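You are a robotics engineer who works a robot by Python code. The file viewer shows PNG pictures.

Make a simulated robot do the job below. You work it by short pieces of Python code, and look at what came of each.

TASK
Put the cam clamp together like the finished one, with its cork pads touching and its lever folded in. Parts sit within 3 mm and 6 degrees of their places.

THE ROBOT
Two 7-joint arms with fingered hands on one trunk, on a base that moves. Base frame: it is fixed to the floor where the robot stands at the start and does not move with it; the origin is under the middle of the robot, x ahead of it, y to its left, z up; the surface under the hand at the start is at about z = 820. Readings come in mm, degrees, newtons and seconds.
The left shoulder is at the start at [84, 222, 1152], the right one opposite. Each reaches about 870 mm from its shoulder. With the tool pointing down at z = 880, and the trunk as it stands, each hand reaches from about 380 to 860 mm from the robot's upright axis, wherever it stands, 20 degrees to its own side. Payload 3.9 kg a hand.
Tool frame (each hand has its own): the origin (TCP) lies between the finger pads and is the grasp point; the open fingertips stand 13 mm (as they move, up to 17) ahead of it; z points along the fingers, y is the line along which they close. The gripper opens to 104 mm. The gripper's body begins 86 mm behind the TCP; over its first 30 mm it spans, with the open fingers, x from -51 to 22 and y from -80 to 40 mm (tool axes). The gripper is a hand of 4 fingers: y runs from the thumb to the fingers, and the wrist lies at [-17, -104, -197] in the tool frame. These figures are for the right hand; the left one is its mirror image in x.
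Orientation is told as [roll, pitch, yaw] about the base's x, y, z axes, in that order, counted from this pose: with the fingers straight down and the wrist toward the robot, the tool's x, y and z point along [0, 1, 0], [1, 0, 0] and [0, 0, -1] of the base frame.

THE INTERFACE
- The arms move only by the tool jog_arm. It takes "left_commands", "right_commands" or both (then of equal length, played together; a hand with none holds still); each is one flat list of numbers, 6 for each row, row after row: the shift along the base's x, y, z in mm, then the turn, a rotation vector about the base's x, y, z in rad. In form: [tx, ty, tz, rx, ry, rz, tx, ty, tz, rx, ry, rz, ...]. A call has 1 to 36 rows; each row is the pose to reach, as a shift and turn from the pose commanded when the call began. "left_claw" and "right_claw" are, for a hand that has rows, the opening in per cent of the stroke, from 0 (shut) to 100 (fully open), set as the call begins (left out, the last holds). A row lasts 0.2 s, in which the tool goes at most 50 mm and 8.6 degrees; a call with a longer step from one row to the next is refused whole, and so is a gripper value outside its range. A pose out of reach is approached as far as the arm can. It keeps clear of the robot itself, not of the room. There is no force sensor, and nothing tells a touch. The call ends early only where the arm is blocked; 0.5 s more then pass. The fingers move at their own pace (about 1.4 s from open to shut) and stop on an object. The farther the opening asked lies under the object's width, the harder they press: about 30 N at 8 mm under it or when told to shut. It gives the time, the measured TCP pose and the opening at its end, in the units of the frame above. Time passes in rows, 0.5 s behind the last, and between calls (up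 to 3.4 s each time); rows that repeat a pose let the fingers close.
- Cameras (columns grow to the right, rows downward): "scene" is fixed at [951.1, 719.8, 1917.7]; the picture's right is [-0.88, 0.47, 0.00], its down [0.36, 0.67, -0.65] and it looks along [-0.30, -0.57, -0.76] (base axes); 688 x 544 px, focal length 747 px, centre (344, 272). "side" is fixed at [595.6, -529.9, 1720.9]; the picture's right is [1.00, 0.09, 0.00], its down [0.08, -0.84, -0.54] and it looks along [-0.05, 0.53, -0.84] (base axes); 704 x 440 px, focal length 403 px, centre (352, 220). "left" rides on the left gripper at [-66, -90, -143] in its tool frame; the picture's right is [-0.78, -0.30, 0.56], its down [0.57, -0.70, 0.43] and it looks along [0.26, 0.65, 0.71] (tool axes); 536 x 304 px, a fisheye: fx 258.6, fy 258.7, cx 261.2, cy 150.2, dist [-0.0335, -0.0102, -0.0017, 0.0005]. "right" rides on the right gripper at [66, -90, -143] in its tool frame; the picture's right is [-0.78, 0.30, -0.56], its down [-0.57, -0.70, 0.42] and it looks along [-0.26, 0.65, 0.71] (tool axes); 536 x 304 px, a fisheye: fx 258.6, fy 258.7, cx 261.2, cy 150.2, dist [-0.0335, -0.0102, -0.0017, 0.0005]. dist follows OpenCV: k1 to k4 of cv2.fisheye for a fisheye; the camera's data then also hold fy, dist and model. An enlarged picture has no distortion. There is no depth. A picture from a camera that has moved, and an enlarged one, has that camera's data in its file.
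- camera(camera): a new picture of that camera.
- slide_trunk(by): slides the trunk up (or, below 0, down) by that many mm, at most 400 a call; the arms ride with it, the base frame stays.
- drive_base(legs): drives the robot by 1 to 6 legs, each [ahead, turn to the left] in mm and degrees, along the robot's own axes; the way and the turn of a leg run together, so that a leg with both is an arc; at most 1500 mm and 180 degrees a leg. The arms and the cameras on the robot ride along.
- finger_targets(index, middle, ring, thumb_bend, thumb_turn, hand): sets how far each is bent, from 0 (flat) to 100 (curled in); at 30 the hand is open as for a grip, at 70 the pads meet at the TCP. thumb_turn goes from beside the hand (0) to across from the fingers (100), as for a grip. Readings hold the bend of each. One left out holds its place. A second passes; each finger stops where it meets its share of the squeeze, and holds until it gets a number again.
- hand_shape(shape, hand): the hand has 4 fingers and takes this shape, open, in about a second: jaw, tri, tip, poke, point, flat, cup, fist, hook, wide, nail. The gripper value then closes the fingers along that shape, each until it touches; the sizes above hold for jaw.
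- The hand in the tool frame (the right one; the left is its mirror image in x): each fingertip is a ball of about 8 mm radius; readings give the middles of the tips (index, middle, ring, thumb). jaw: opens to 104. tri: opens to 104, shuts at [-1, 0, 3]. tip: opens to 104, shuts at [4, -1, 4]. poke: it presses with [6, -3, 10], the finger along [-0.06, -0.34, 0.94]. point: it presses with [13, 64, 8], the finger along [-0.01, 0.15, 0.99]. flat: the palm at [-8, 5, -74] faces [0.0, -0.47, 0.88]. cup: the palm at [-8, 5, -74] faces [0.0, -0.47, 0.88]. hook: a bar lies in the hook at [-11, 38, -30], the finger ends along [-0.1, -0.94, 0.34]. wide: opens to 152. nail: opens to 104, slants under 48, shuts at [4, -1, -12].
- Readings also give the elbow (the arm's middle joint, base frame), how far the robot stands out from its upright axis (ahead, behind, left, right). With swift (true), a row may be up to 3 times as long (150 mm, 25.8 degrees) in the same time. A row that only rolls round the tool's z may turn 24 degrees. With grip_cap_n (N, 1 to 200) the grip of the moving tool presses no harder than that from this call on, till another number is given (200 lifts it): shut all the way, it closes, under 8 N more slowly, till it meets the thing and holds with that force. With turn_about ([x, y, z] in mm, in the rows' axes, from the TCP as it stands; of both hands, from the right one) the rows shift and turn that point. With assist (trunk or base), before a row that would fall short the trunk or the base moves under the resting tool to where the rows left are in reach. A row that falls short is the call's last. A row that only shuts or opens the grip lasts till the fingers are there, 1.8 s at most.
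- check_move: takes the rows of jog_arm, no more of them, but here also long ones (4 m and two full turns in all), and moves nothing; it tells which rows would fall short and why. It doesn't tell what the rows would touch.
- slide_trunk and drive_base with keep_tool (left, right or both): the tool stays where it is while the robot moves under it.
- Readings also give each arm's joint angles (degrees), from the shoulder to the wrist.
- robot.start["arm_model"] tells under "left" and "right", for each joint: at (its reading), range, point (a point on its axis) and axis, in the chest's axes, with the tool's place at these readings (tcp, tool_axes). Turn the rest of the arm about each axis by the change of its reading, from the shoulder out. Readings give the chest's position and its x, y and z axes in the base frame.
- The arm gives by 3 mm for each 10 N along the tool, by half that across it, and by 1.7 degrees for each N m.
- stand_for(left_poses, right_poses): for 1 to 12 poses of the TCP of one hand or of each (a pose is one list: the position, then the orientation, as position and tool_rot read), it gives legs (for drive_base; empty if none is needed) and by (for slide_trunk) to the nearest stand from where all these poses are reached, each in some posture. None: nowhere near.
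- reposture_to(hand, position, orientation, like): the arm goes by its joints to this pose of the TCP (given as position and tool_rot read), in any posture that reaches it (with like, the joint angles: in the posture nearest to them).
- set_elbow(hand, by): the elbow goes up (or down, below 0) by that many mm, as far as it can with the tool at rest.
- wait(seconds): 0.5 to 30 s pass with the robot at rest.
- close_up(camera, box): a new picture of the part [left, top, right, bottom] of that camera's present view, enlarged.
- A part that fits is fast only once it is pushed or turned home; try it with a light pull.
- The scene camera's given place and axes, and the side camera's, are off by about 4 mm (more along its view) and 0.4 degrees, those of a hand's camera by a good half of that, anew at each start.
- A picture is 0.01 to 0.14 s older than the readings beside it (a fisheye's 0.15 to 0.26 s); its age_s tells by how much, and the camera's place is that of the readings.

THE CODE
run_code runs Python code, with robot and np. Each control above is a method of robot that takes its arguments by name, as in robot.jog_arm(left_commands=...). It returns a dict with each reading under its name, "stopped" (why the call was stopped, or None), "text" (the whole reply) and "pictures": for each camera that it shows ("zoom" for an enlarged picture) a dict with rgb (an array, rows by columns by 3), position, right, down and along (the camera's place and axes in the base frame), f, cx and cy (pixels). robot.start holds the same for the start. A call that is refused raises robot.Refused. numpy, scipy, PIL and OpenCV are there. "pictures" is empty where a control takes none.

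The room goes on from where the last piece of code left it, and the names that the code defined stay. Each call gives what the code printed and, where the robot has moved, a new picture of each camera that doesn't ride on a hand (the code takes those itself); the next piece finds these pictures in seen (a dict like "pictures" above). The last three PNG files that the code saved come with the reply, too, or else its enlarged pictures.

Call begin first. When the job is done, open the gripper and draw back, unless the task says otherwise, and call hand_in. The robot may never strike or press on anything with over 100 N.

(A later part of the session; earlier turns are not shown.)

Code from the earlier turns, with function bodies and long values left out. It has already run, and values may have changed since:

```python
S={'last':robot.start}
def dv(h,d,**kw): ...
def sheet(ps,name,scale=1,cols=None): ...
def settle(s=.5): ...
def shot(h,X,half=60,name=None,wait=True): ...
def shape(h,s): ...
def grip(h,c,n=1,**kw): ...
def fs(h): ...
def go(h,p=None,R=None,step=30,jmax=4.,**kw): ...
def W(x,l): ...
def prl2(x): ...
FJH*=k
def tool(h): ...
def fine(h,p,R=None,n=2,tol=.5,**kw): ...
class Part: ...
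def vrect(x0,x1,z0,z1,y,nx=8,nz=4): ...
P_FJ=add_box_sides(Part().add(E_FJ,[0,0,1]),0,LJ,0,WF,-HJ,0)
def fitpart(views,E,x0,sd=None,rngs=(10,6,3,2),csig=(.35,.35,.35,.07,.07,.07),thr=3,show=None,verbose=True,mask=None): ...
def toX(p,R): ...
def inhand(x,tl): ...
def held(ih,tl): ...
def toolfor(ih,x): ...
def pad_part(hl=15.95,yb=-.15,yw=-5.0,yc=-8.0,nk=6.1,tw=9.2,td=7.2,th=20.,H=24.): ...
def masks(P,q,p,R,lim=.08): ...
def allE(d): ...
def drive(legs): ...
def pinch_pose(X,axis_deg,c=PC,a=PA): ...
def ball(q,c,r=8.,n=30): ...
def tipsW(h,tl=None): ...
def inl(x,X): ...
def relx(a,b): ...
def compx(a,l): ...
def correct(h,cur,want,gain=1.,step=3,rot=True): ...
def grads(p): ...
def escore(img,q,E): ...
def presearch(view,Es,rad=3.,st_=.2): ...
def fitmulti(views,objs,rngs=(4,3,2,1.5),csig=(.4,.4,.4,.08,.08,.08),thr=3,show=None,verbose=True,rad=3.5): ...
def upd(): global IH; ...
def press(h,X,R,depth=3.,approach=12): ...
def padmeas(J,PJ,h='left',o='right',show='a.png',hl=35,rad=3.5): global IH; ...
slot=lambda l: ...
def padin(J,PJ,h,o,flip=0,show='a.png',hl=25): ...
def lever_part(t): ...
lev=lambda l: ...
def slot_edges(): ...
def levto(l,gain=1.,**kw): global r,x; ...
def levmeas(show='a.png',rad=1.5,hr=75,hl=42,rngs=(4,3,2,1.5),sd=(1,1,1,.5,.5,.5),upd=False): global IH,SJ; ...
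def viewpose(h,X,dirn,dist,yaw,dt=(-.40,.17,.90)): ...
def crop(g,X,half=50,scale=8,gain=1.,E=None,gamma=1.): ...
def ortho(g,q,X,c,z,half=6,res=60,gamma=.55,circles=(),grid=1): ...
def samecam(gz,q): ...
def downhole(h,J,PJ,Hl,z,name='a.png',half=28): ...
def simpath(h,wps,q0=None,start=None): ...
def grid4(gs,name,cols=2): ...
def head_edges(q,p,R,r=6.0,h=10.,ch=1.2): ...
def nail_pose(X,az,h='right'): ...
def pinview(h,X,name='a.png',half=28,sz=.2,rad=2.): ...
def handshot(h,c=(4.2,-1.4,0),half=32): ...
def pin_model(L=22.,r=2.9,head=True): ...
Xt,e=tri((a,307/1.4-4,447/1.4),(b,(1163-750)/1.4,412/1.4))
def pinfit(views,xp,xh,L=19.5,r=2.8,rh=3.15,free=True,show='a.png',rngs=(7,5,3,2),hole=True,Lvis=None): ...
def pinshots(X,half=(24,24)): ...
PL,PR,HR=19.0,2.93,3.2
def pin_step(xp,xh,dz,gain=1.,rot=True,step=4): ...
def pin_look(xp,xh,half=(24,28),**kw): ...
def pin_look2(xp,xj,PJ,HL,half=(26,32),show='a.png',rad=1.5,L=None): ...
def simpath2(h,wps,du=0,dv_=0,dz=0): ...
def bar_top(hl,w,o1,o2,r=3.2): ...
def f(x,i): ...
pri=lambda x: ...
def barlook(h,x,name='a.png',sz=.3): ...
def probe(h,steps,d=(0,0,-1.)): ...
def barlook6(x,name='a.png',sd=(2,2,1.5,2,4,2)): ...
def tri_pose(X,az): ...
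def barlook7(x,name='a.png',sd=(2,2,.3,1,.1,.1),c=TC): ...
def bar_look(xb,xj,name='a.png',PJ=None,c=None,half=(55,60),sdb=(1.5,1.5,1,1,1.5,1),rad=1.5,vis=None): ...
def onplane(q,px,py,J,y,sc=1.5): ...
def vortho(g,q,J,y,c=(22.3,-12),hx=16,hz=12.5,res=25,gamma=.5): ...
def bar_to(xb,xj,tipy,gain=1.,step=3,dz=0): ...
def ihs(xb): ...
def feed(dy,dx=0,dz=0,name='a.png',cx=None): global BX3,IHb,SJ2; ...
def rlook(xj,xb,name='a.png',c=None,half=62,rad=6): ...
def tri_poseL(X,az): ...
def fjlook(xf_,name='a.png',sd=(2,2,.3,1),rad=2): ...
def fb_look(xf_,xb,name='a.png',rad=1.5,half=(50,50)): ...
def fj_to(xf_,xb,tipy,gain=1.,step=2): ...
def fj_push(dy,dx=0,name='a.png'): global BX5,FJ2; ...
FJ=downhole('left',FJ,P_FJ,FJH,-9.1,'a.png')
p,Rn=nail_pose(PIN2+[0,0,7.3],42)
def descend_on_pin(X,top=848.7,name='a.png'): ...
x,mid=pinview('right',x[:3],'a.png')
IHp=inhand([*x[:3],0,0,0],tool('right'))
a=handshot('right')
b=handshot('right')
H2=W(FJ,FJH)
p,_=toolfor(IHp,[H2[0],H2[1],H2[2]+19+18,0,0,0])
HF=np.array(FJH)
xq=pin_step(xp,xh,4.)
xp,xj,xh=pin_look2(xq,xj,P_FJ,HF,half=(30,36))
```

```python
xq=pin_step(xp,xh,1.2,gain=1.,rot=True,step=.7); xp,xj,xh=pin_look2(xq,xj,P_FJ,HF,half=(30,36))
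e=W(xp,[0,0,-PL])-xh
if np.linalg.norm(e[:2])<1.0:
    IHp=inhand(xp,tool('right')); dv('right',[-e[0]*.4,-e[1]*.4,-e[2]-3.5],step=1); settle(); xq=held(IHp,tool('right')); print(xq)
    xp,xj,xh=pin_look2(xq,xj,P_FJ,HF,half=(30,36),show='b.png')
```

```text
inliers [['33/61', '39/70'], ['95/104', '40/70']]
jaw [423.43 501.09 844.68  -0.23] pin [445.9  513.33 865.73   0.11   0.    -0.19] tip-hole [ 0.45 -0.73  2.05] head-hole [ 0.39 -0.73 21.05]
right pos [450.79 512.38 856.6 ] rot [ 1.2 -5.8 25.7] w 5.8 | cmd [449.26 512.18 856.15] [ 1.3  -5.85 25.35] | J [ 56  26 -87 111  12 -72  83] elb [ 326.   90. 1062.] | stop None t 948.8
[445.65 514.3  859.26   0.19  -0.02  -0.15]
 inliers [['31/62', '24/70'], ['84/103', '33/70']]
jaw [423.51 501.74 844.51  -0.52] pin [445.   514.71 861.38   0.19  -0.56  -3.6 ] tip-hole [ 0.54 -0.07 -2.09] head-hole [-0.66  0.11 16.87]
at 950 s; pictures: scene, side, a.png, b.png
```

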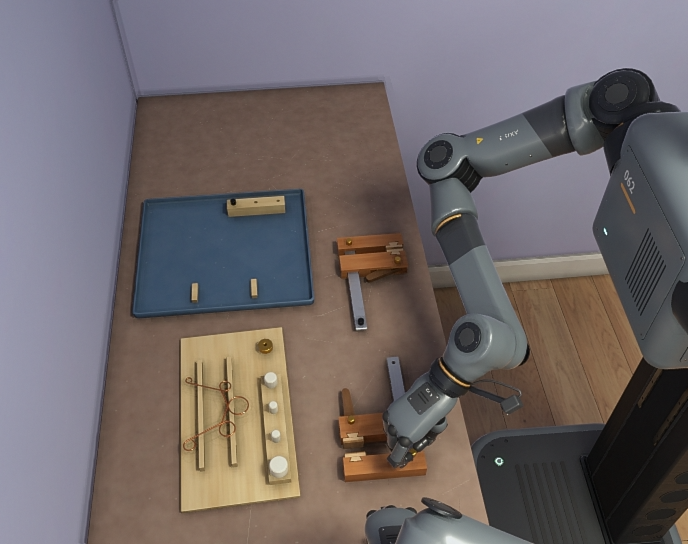

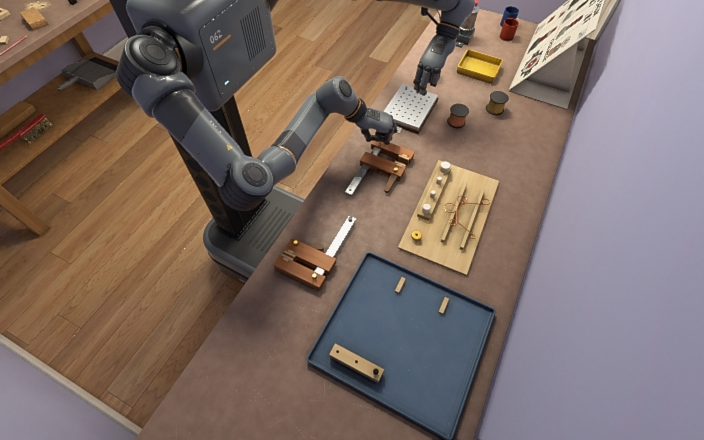

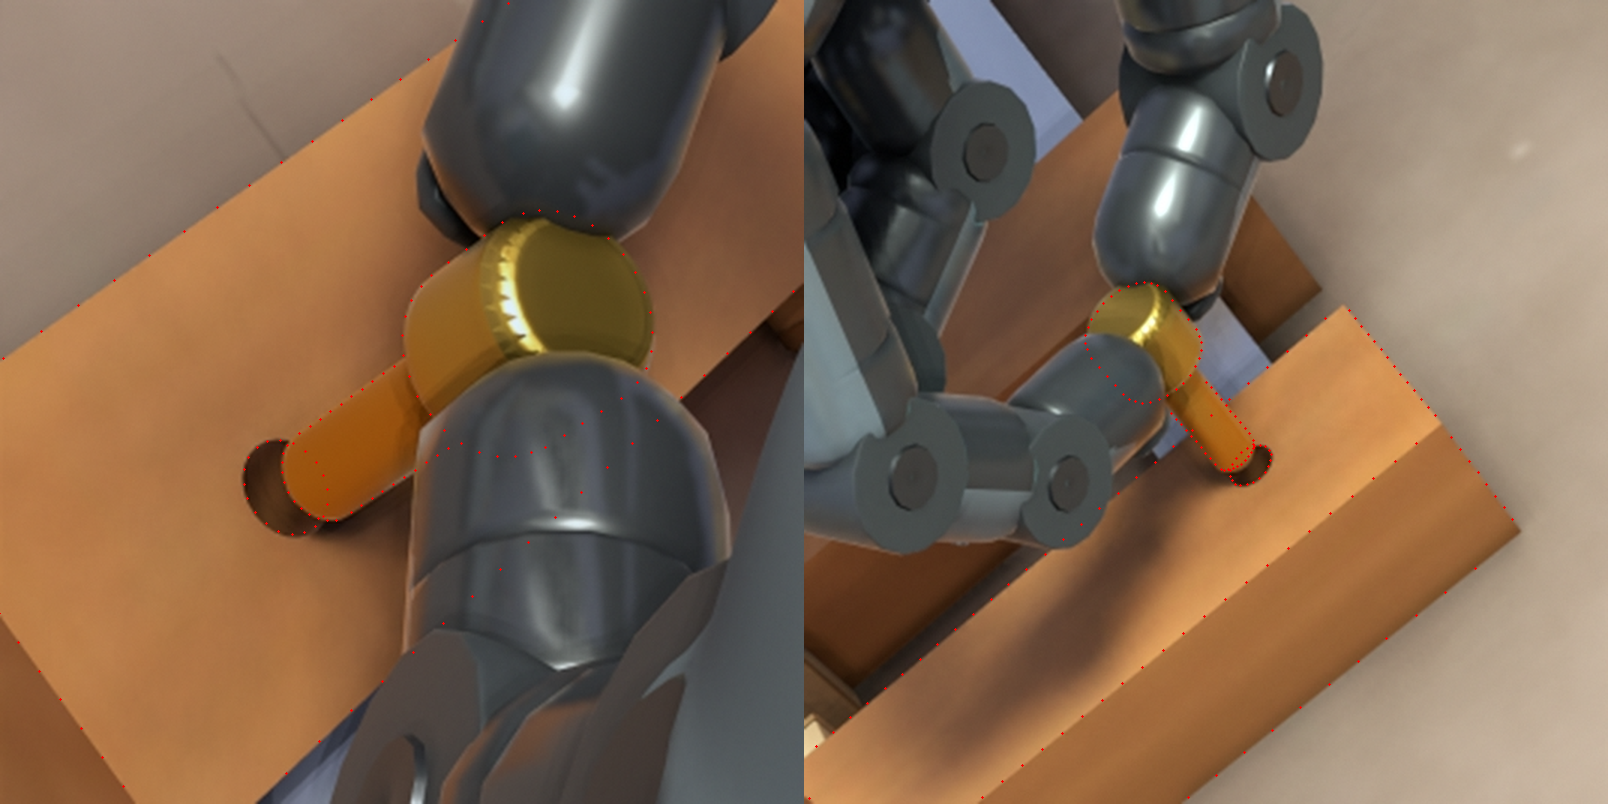

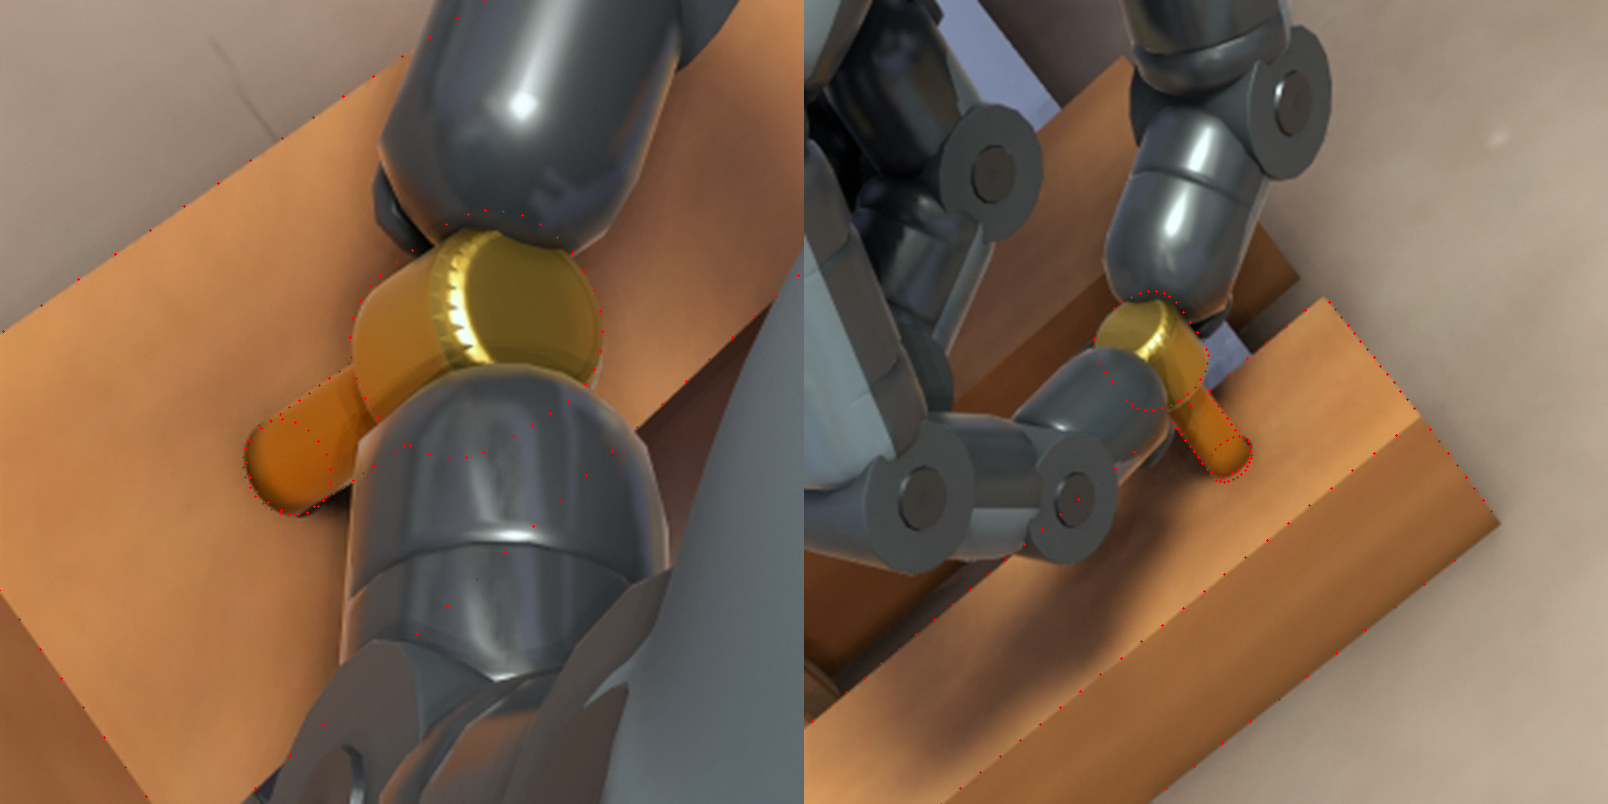

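```python
def pin_push(dz,d=(0,0),name='a.png',PJ=None,HL=None):
    global xp,xj,xh,xq
    IH=inhand(xq,tool('right')); dv('right',[d[0],d[1],-dz],step=1); settle(); xq=held(IH,tool('right')); print('expected',xq)
    vv=pinshots([xh[0]+1,xh[1],(xh[2]+xq[2]+6)/2],(30,36)); S['vv']=vv
    xj,xp=fitmulti(vv,[(PJ or P_FJ,xj,[2,2,.3,1]),(head_edges,xq[:4],[2,2,2,.01])],rngs=(7,5,3,2),rad=1.5,show=name,thr=2)
    xh=W(xj,HF if HL is None else HL); print('jaw',xj,'head-hole',xp[:3]-xh); fs('right')
pin_push(7,(.2,0))
```

```text
right pos [449.   511.21 849.8 ] rot [ 1.2 -5.9 25.5] w 7.1 | cmd [449.46 512.18 849.15] [ 1.3  -5.85 25.35] | J [ 56  25 -88 111  11 -71  83] elb [ 326.   93. 1058.] | stop None t 951.8
expected [444.65 513.18 851.55   0.06  -0.07  -0.24]
 inliers [['35/61', '15/38'], ['83/105', '15/38']]
jaw [422.74 501.08 844.27  -0.3 ] head-hole [-0.35 -0.91  9.06]
right nail w 7.1 bend [75.0, 100.0, 100.0, 50.0, 100.0] tips [[7.4, 8.7, -12.4], [-11.2, -2.4, -55.9], [-29.5, -5.4, -62.1], [-1.0, -13.4, -13.3]]
at 953 s; pictures: scene, side, a.png
```

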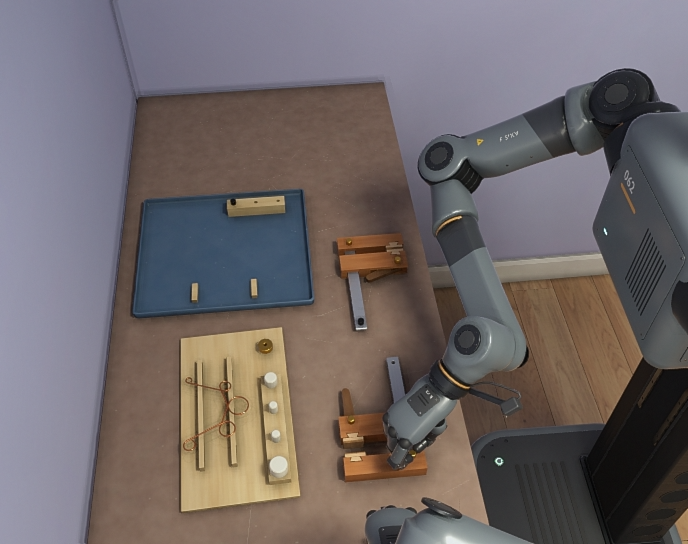

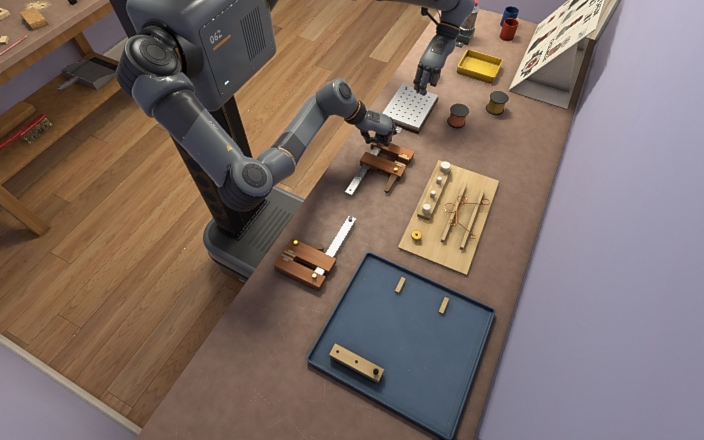

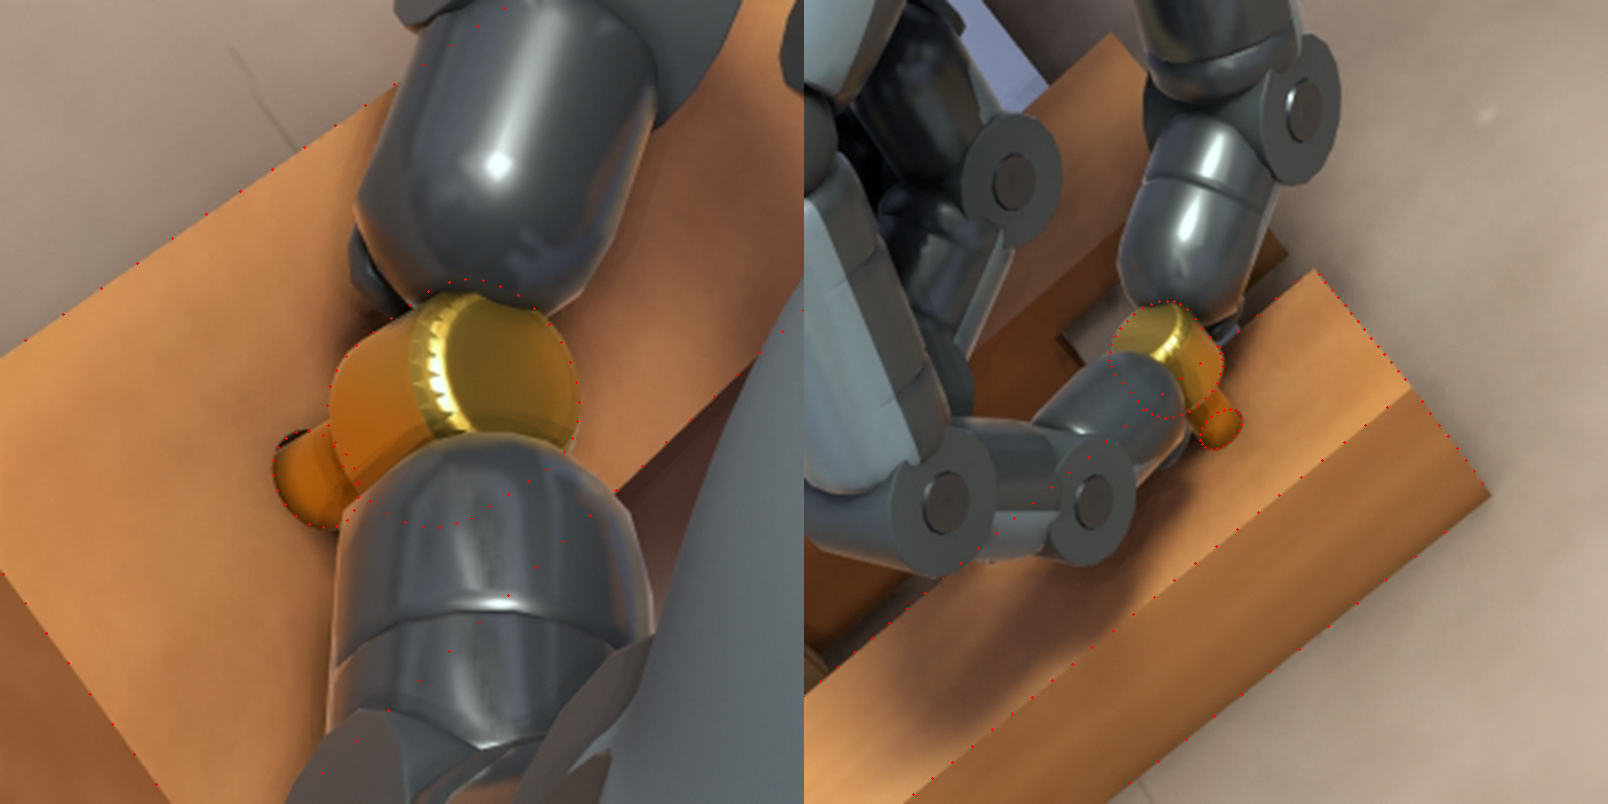

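```python
xq=np.r_[xp[:3],0,0,0]; pin_push(4,(.3,.8)); xq=np.r_[xp[:3],0,0,0]; e=xp[:3]-xh
if e[2]<6.5: pin_push(e[2]-.6,(-e[0]*.5,-e[1]*.5),'b.png')
```

```text
right pos [450.61 512.3  845.3 ] rot [ 1.1 -5.9 25.6] w 7.1 | cmd [449.76 512.98 845.15] [ 1.3  -5.85 25.35] | J [ 56  25 -88 110  11 -70  84] elb [ 327.   94. 1059.] | stop None t 954.2
expected [446.31 513.59 849.81   0.02   0.04  -0.02]
 inliers [['37/63', '13/38'], ['72/103', '18/38']]
jaw [424.26 501.11 844.02  -0.49] head-hole [-0.17 -0.6   5.51]
right nail w 7.1 bend [75.0, 100.0, 100.0, 50.0, 100.0] tips [[7.4, 8.7, -12.4], [-11.2, -2.4, -55.9], [-29.5, -5.4, -62.1], [-1.0, -13.4, -13.3]]
right pos [448.86 512.34 840.7 ] rot [ 1.2 -5.9 25.8] w 7.2 | cmd [449.84 513.28 840.24] [ 1.3  -5.85 25.35] | J [ 55  25 -89 109  10 -70  84] elb [ 322.   99. 1059.] | stop None t 956.5
expected [445.42 514.14 845.6    0.07   0.1    0.01]
 inliers [['27/63', '15/38'], ['75/104', '17/38']]
jaw [423.65 501.84 844.35  -0.6 ] head-hole [-0.4  -0.51  0.45]
right nail w 7.2 bend [75.0, 100.0, 100.0, 50.0, 100.0] tips [[7.4, 8.7, -12.4], [-11.2, -2.4, -55.9], [-29.5, -5.4, -62.1], [-1.0, -13.4, -13.3]]
at 958 s; pictures: scene, side, a.png, b.png
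```

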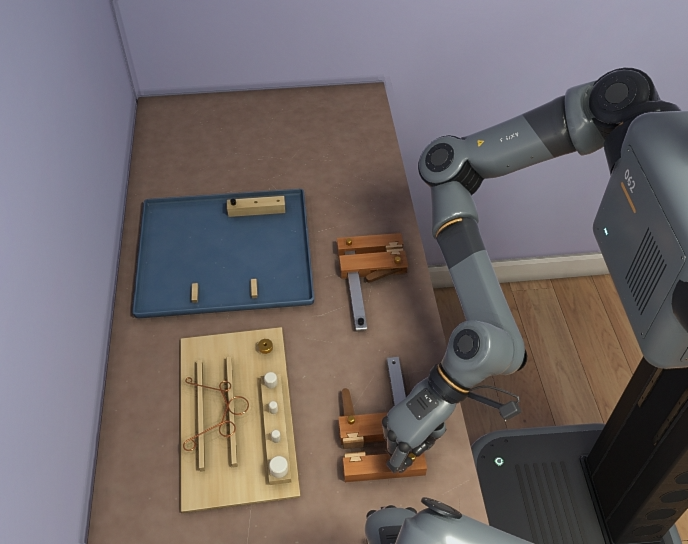

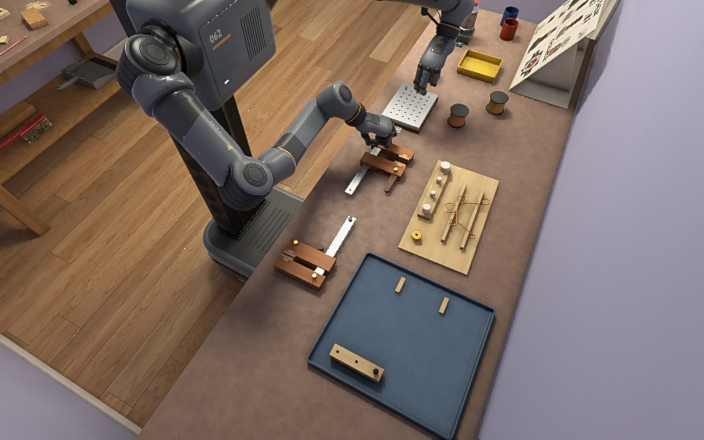

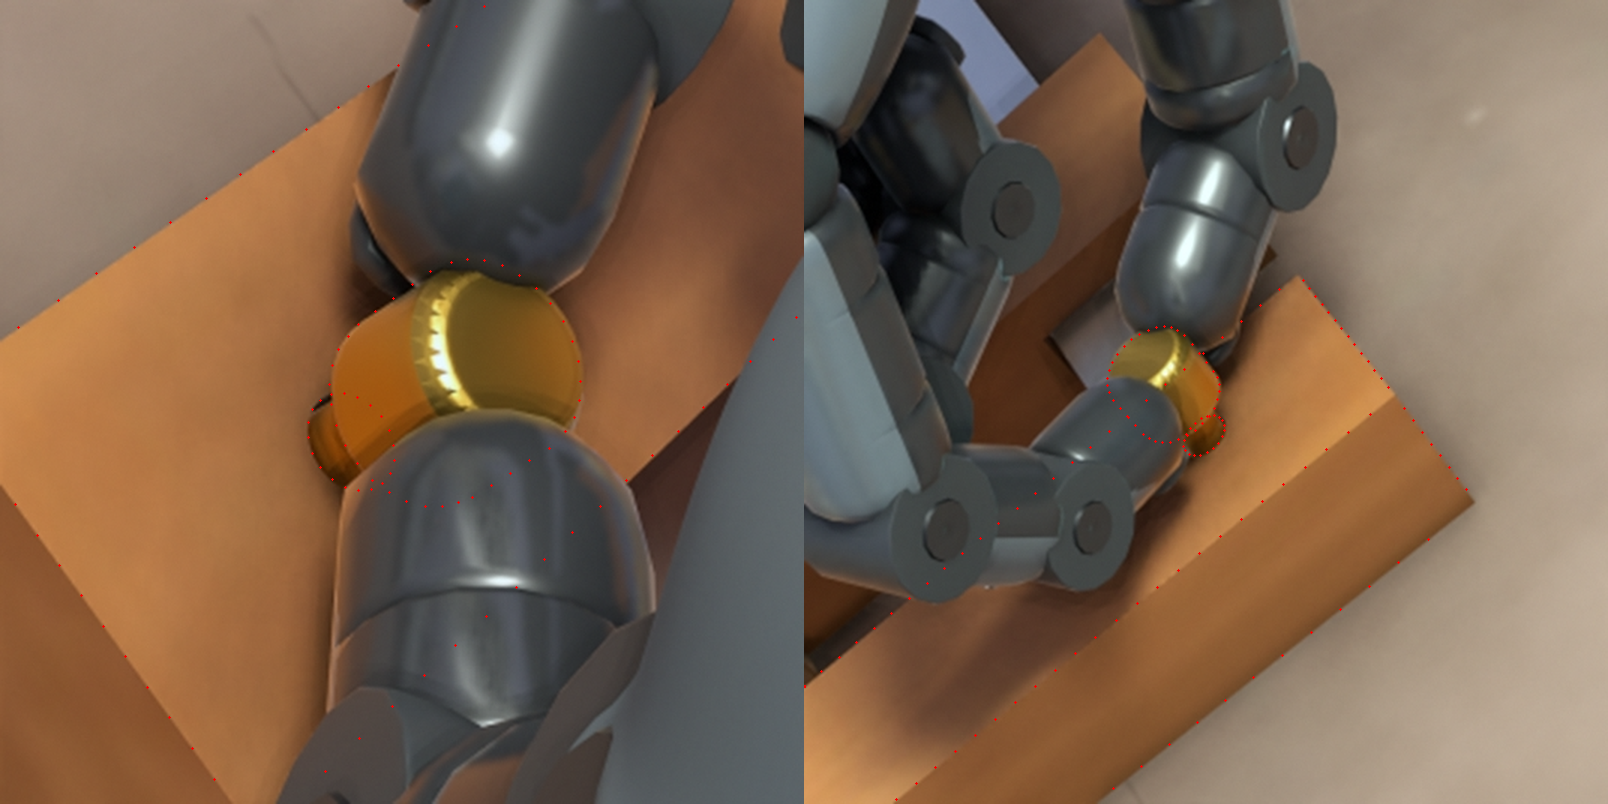

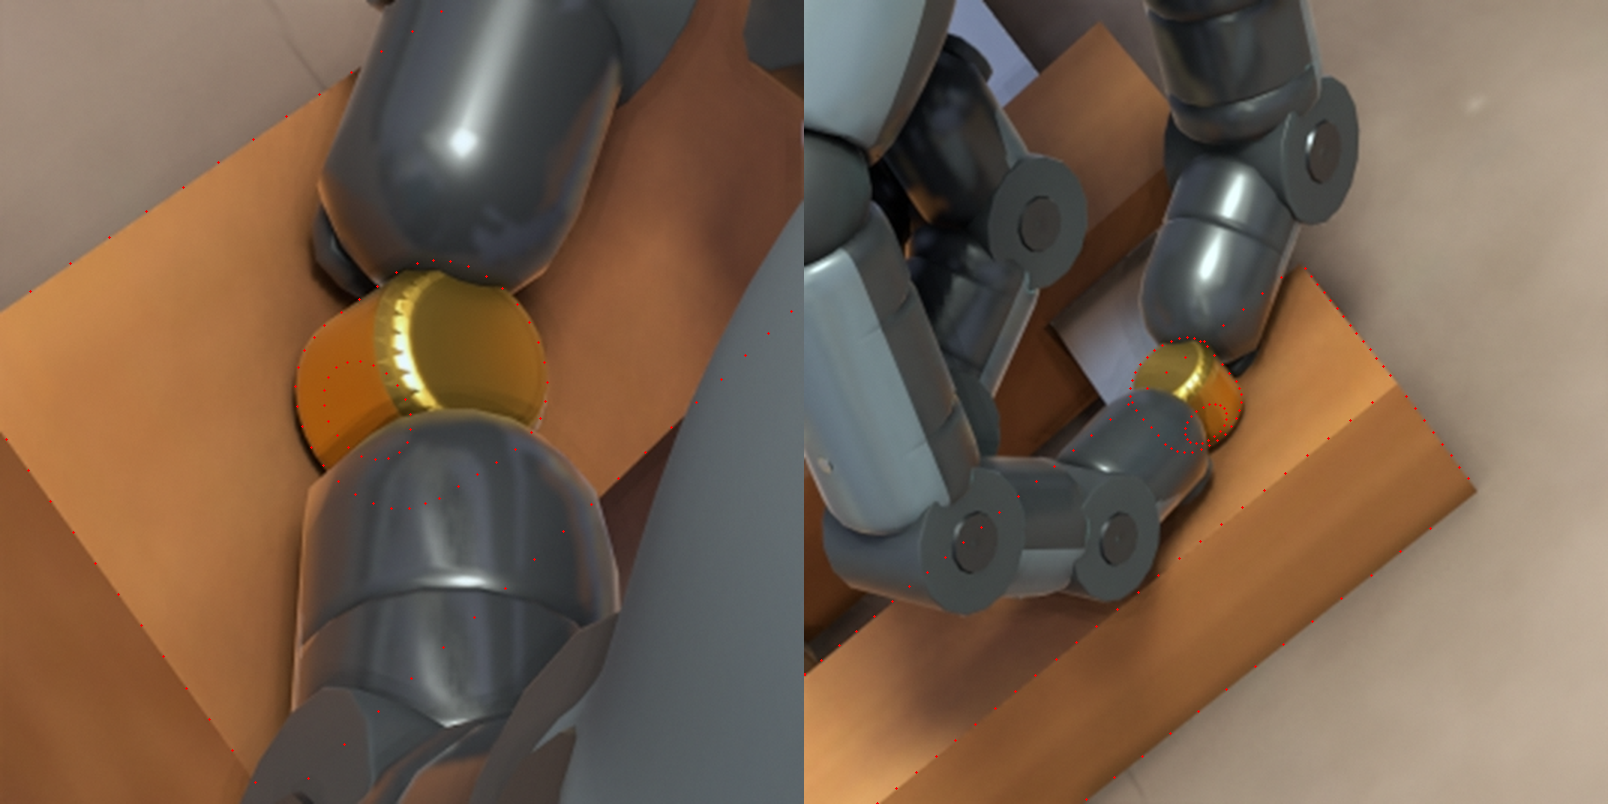

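```python
dv('right',[0,0,.7],step=1,quiet=True); grip('right',22,n=4,grip_cap_n=5); dv('right',[0,0,25],step=5,quiet=True); dv('right',[0,0,45],step=15,quiet=True)
FJ=np.array(xj); FJ[2]=844.7
def headlook(J,PJ,HL,name='a.png'):
    vv=pinshots(W(J,HL)+[0,0,5],(32,42))
    xj,xp=fitmulti(vv,[(PJ,J,[2,2,.3,1]),(head_edges,[*W(J,HL),0],[2,2,2,.01])],rngs=(7,5,3,2),rad=1.5,show=name,thr=2); print(xj,xp,inl(xj,xp[:3])); return xj
FJ=headlook(FJ,P_FJ,HF)
grip('right',22,grip_cap_n=200); shape('right','poke'); S['last']=robot.wait(seconds=1)
press('right',W(FJ,HF)+[0,0,10],[0,0,25],depth=2.7)
dv('right',[0,0,20],step=5,quiet=True); dv('right',[0,0,40],step=15); FJ=headlook(FJ,P_FJ,HF,'b.png')
```

```text
inliers [['65/84', '26/38'], ['103/118', '27/38']]
[424.06 501.91 844.6   -0.63] [446.04 514.44 843.86  -0.  ] [21.84 12.76 -0.75]
right at [452.61 511.1  877.53] [-0.05 -0.25 25.34] want [452.07 510.5  876.6 ]
pressed: tip at [445.56 516.57 851.96] lag [-1.21  1.24  0.06]
right poke w 0.0 bend [74.0, 93.0, 95.0, 100.0, 84.0] tips [[6.6, -10.5, -1.1], [-10.8, -2.0, -46.0], [-29.6, -8.0, -52.7], [17.8, -2.6, -35.1]]
right pos [453.39 512.9  919.2 ] rot [-0.1 -0.1 25.1] w 0.0 | cmd [452.16 512.67 919.95] [ 0.  0. 25.] | J [ 62  25 -79 115  28 -80  77] elb [ 343.  102. 1094.] | stop None t 973.0
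 inliers [['69/88', '22/38'], ['103/119', '24/38']]
[423.98 502.4  844.64  -0.63] [446.3  515.21 844.02   0.  ] [22.18 13.06 -0.63]
at 974 s; pictures: scene, side, a.png, b.png
```

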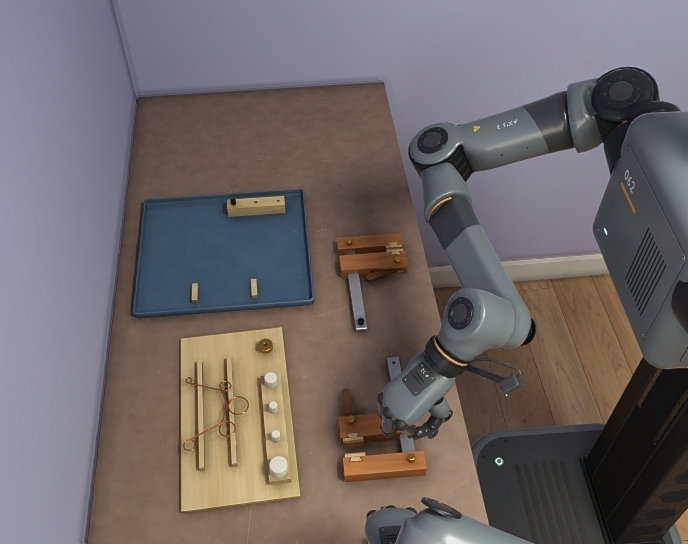

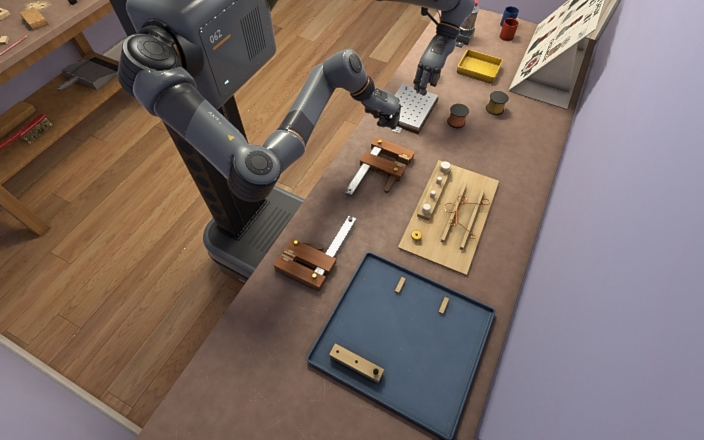

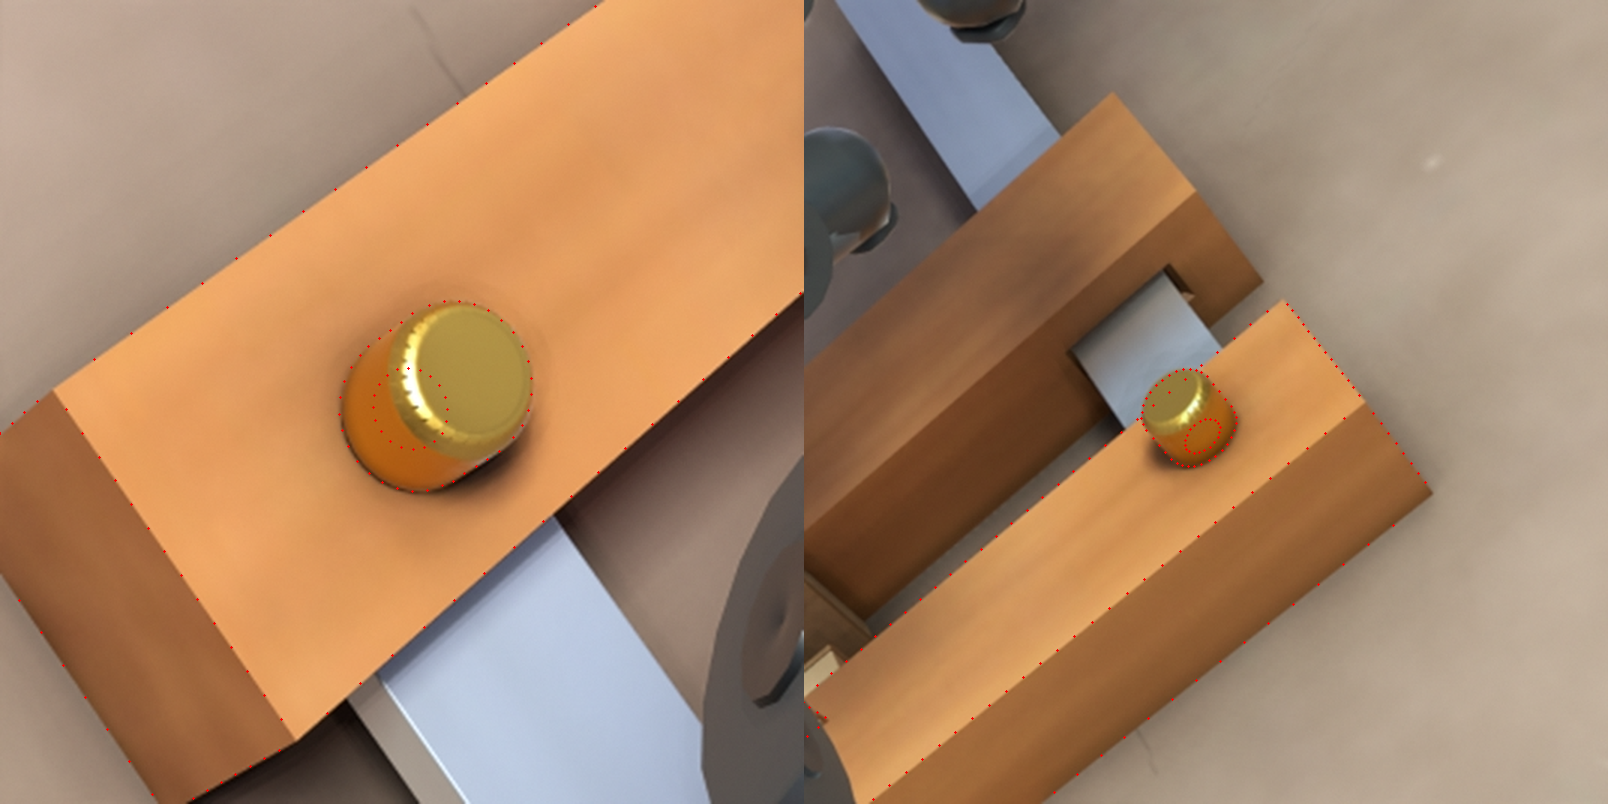

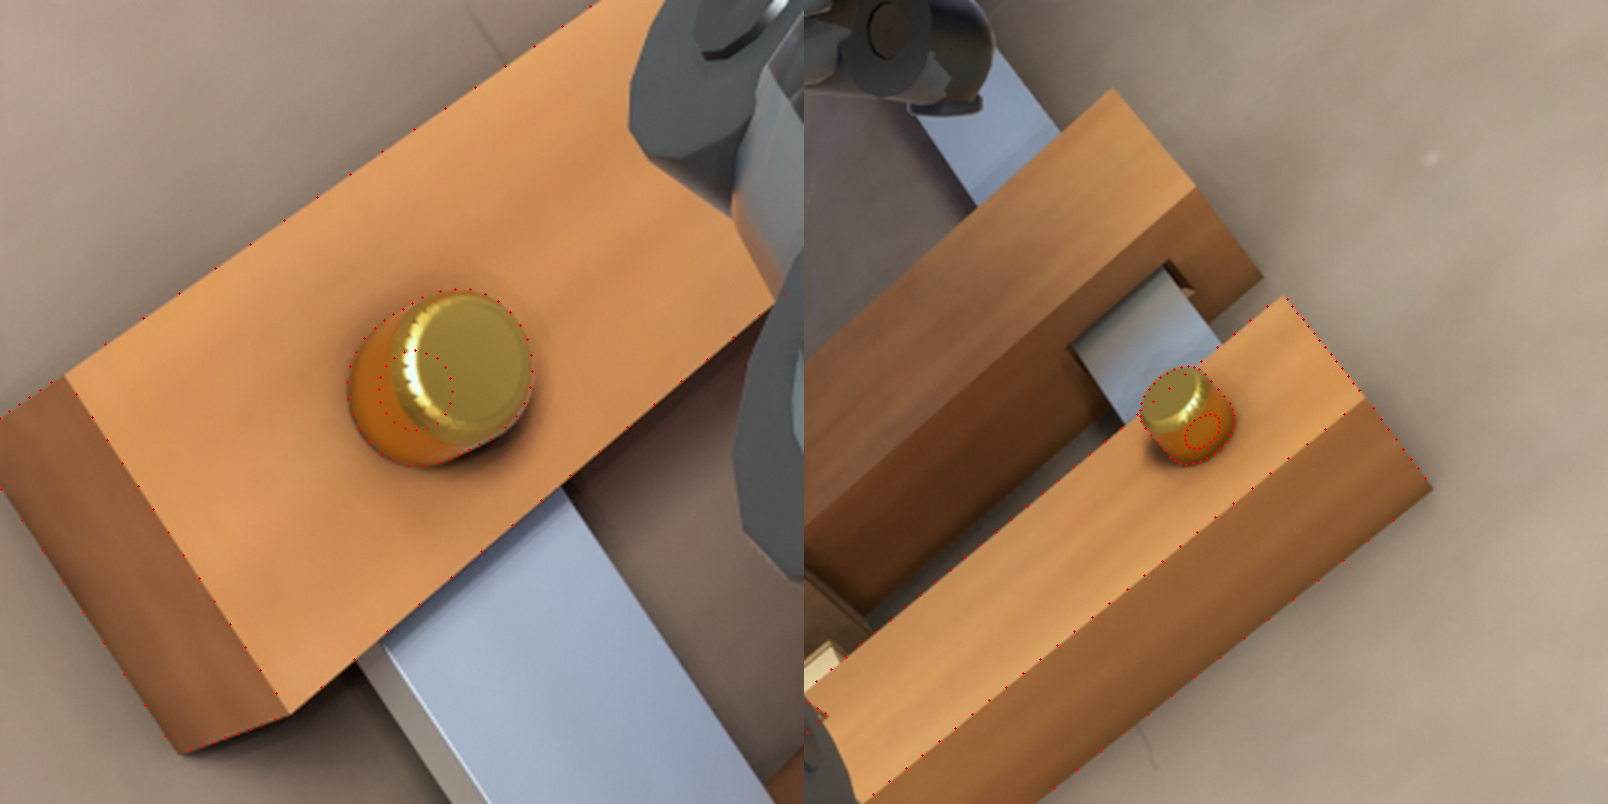

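```python
PIN3=np.array([714.3,-74,848.8]); p,Rn=nail_pose(PIN3+[0,0,7.3],32)
simpath('right',[((560,250,950),Rn),(p+[20,30,70],Rn),(p+[0,0,45],Rn),(p,Rn)])
go('right',(500,430,950),Rn); go('right',(560,250,950),Rn); shape('right','nail'); grip('right',18,n=5,grip_cap_n=5); fs('right')
go('right',p+[20,30,70],Rn); v1=shot('right',PIN3+[0,0,4],30)
go('right',p+[0,0,45],Rn); v2=shot('right',PIN3+[0,0,4],30)
fine('right',p+[0,0,18],Rn,step=8); v3=shot('right',PIN3+[0,0,4],30)
x,=fitmulti([v1,v2,v3],[(head_edges,[*PIN3,0],[3,3,.3,.01])],rngs=(8,5,3,2),show='a.png',rad=3); print(x)
```

```text
(560, 250, 950) [ 0.76 -2.58 15.64] q [ 52.  68. -65. 125.  40. -59.  63.] min|q6| 59.0 err 0.0 elb [ 246.  -80. 1160.]
[737.27 -47.36 913.77] [ 0.76 -2.58 15.64] q [ 60.  59. -61.  57.  94. -43. -14.] min|q6| 39.0 err 0.0 elb [ 290.  -45. 1166.]
[717.27 -77.36 888.77] [ 0.76 -2.58 15.64] q [ 56.  61. -59.  56.  98. -42. -19.] min|q6| 42.0 err 0.0 elb [ 277.  -55. 1157.]
[717.27 -77.36 843.77] [ 0.76 -2.58 15.64] q [ 55.  56. -59.  49.  99. -39. -25.] min|q6| 39.0 err 0.0 elb [ 287.  -38. 1135.]
right pos [499.34 430.37 951.5 ] rot [ 1.2 -2.6 15.9] w 0.0 | cmd [500. 430. 950.] [ 0.76 -2.58 15.64] | J [ 60  38 -73 122  28 -81  78] elb [ 330.   37. 1109.] | stop None t 974.9
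right pos [559.8  250.02 950.7 ] rot [ 1.2 -2.7 15.9] w 0.0 | cmd [560. 250. 950.] [ 0.76 -2.58 15.64] | J [ 51  68 -64 126  40 -59  62] elb [ 245.  -81. 1156.] | stop None t 977.2
right nail w 19.9 bend [73.0, 93.0, 95.0, 50.0, 100.0] tips [[9.6, 15.8, -11.2], [-10.8, -2.0, -46.0], [-30.1, -6.6, -54.4], [-0.2, -18.0, -12.6]]
right pos [736.74 -47.81 915.8 ] rot [ 1.1 -2.7 15.9] w 19.9 | cmd [737.27 -47.36 913.77] [ 0.76 -2.58 15.64] | J [ 60  59 -59  56  94 -44 -14] elb [ 289.  -45. 1161.] | stop None t 988.9
right pos [719.25 -77.9  890.9 ] rot [ 1.1 -2.6 15.9] w 20.4 | cmd [717.27 -77.36 888.77] [ 0.76 -2.58 15.64] | J [ 55  60 -57  55  96 -43 -20] elb [ 277.  -53. 1152.] | stop None t 990.4
right at [716.58 -77.95 861.97] [ 0.96 -2.56 15.92] want [717.27 -77.36 861.77]
 inliers [['21/38'], ['25/38'], ['23/38']]
[714.05 -75.03 848.95   0.  ]
at 994 s; pictures: scene, side, a.png
```

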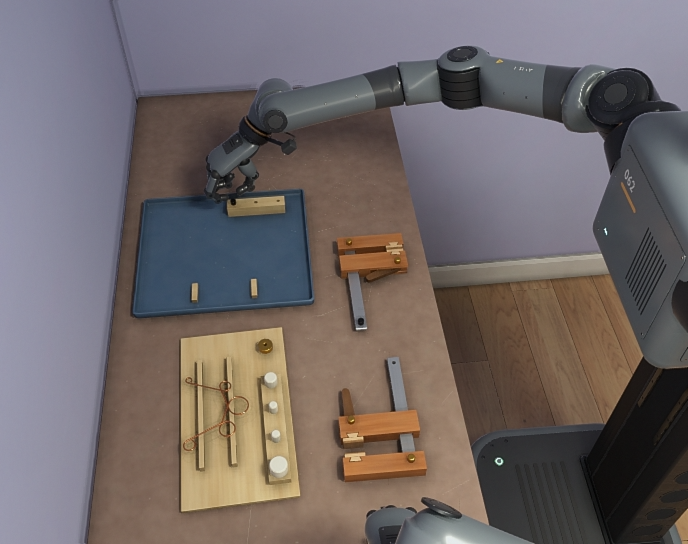

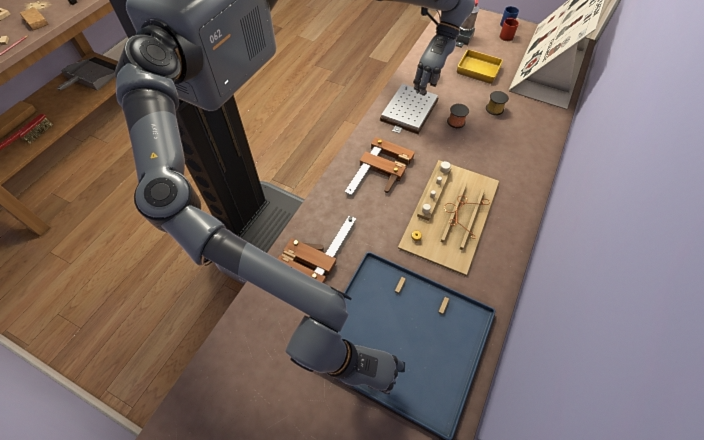

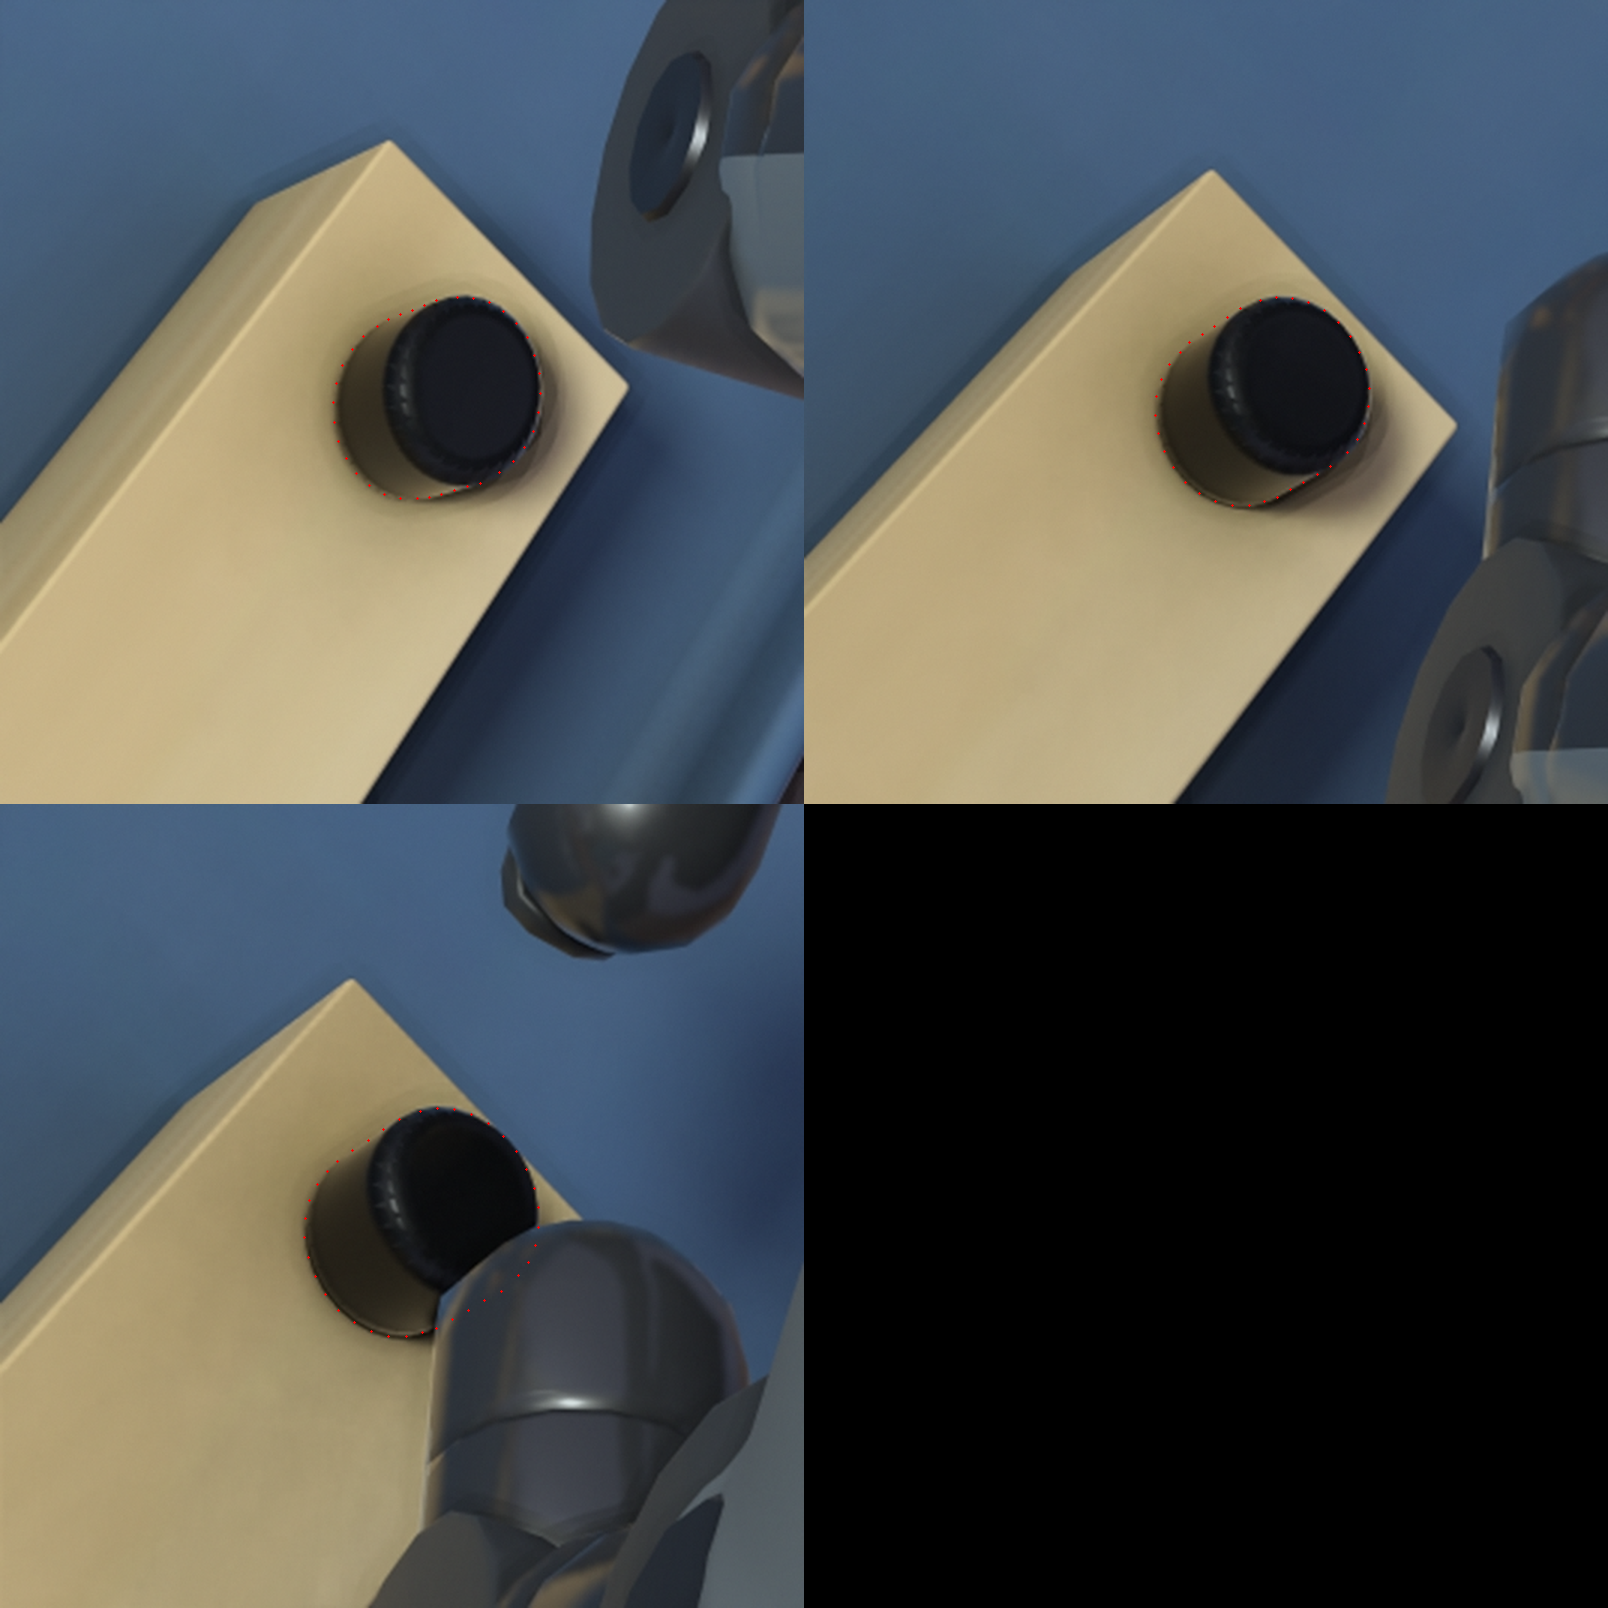

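```python
grip('right',16.5,n=3); x,mid=descend_on_pin(x[:3],top=849.0)
```

```text
inliers [['22/38']]
pin [713.84 -75.15 849.07  -0.  ] pinch centre [713.68 -74.58 874.09] diff [-0.16  0.57 25.02] tips [729.39 -65.09 874.21] [699.53 -82.26 873.98]
 inliers [['16/38']]
pin [713.85 -74.53 849.15  -0.  ] pinch centre [714.05 -73.97 863.45] diff [ 0.2   0.56 14.3 ] tips [729.76 -64.48 863.59] [699.91 -81.66 863.33]
 inliers [['17/38']]
pin [713.49 -74.26 849.09   0.  ] pinch centre [713.43 -74.11 857.3 ] diff [-0.06  0.16  8.2 ] tips [729.15 -64.62 857.44] [699.29 -81.79 857.17]
 inliers [['13/38']]
pin [714.1  -74.67 849.22   0.  ] pinch centre [713.4  -74.13 857.33] diff [-0.7   0.54  8.11] tips [729.12 -64.66 857.46] [699.25 -81.8  857.21]
right nail w 17.9 bend [73.0, 93.0, 95.0, 50.0, 100.0] tips [[9.0, 16.3, -11.6], [-10.8, -2.0, -46.0], [-30.1, -6.6, -54.4], [0.7, -17.1, -13.0]]
at 999 s; pictures: scene, side, a.png
```

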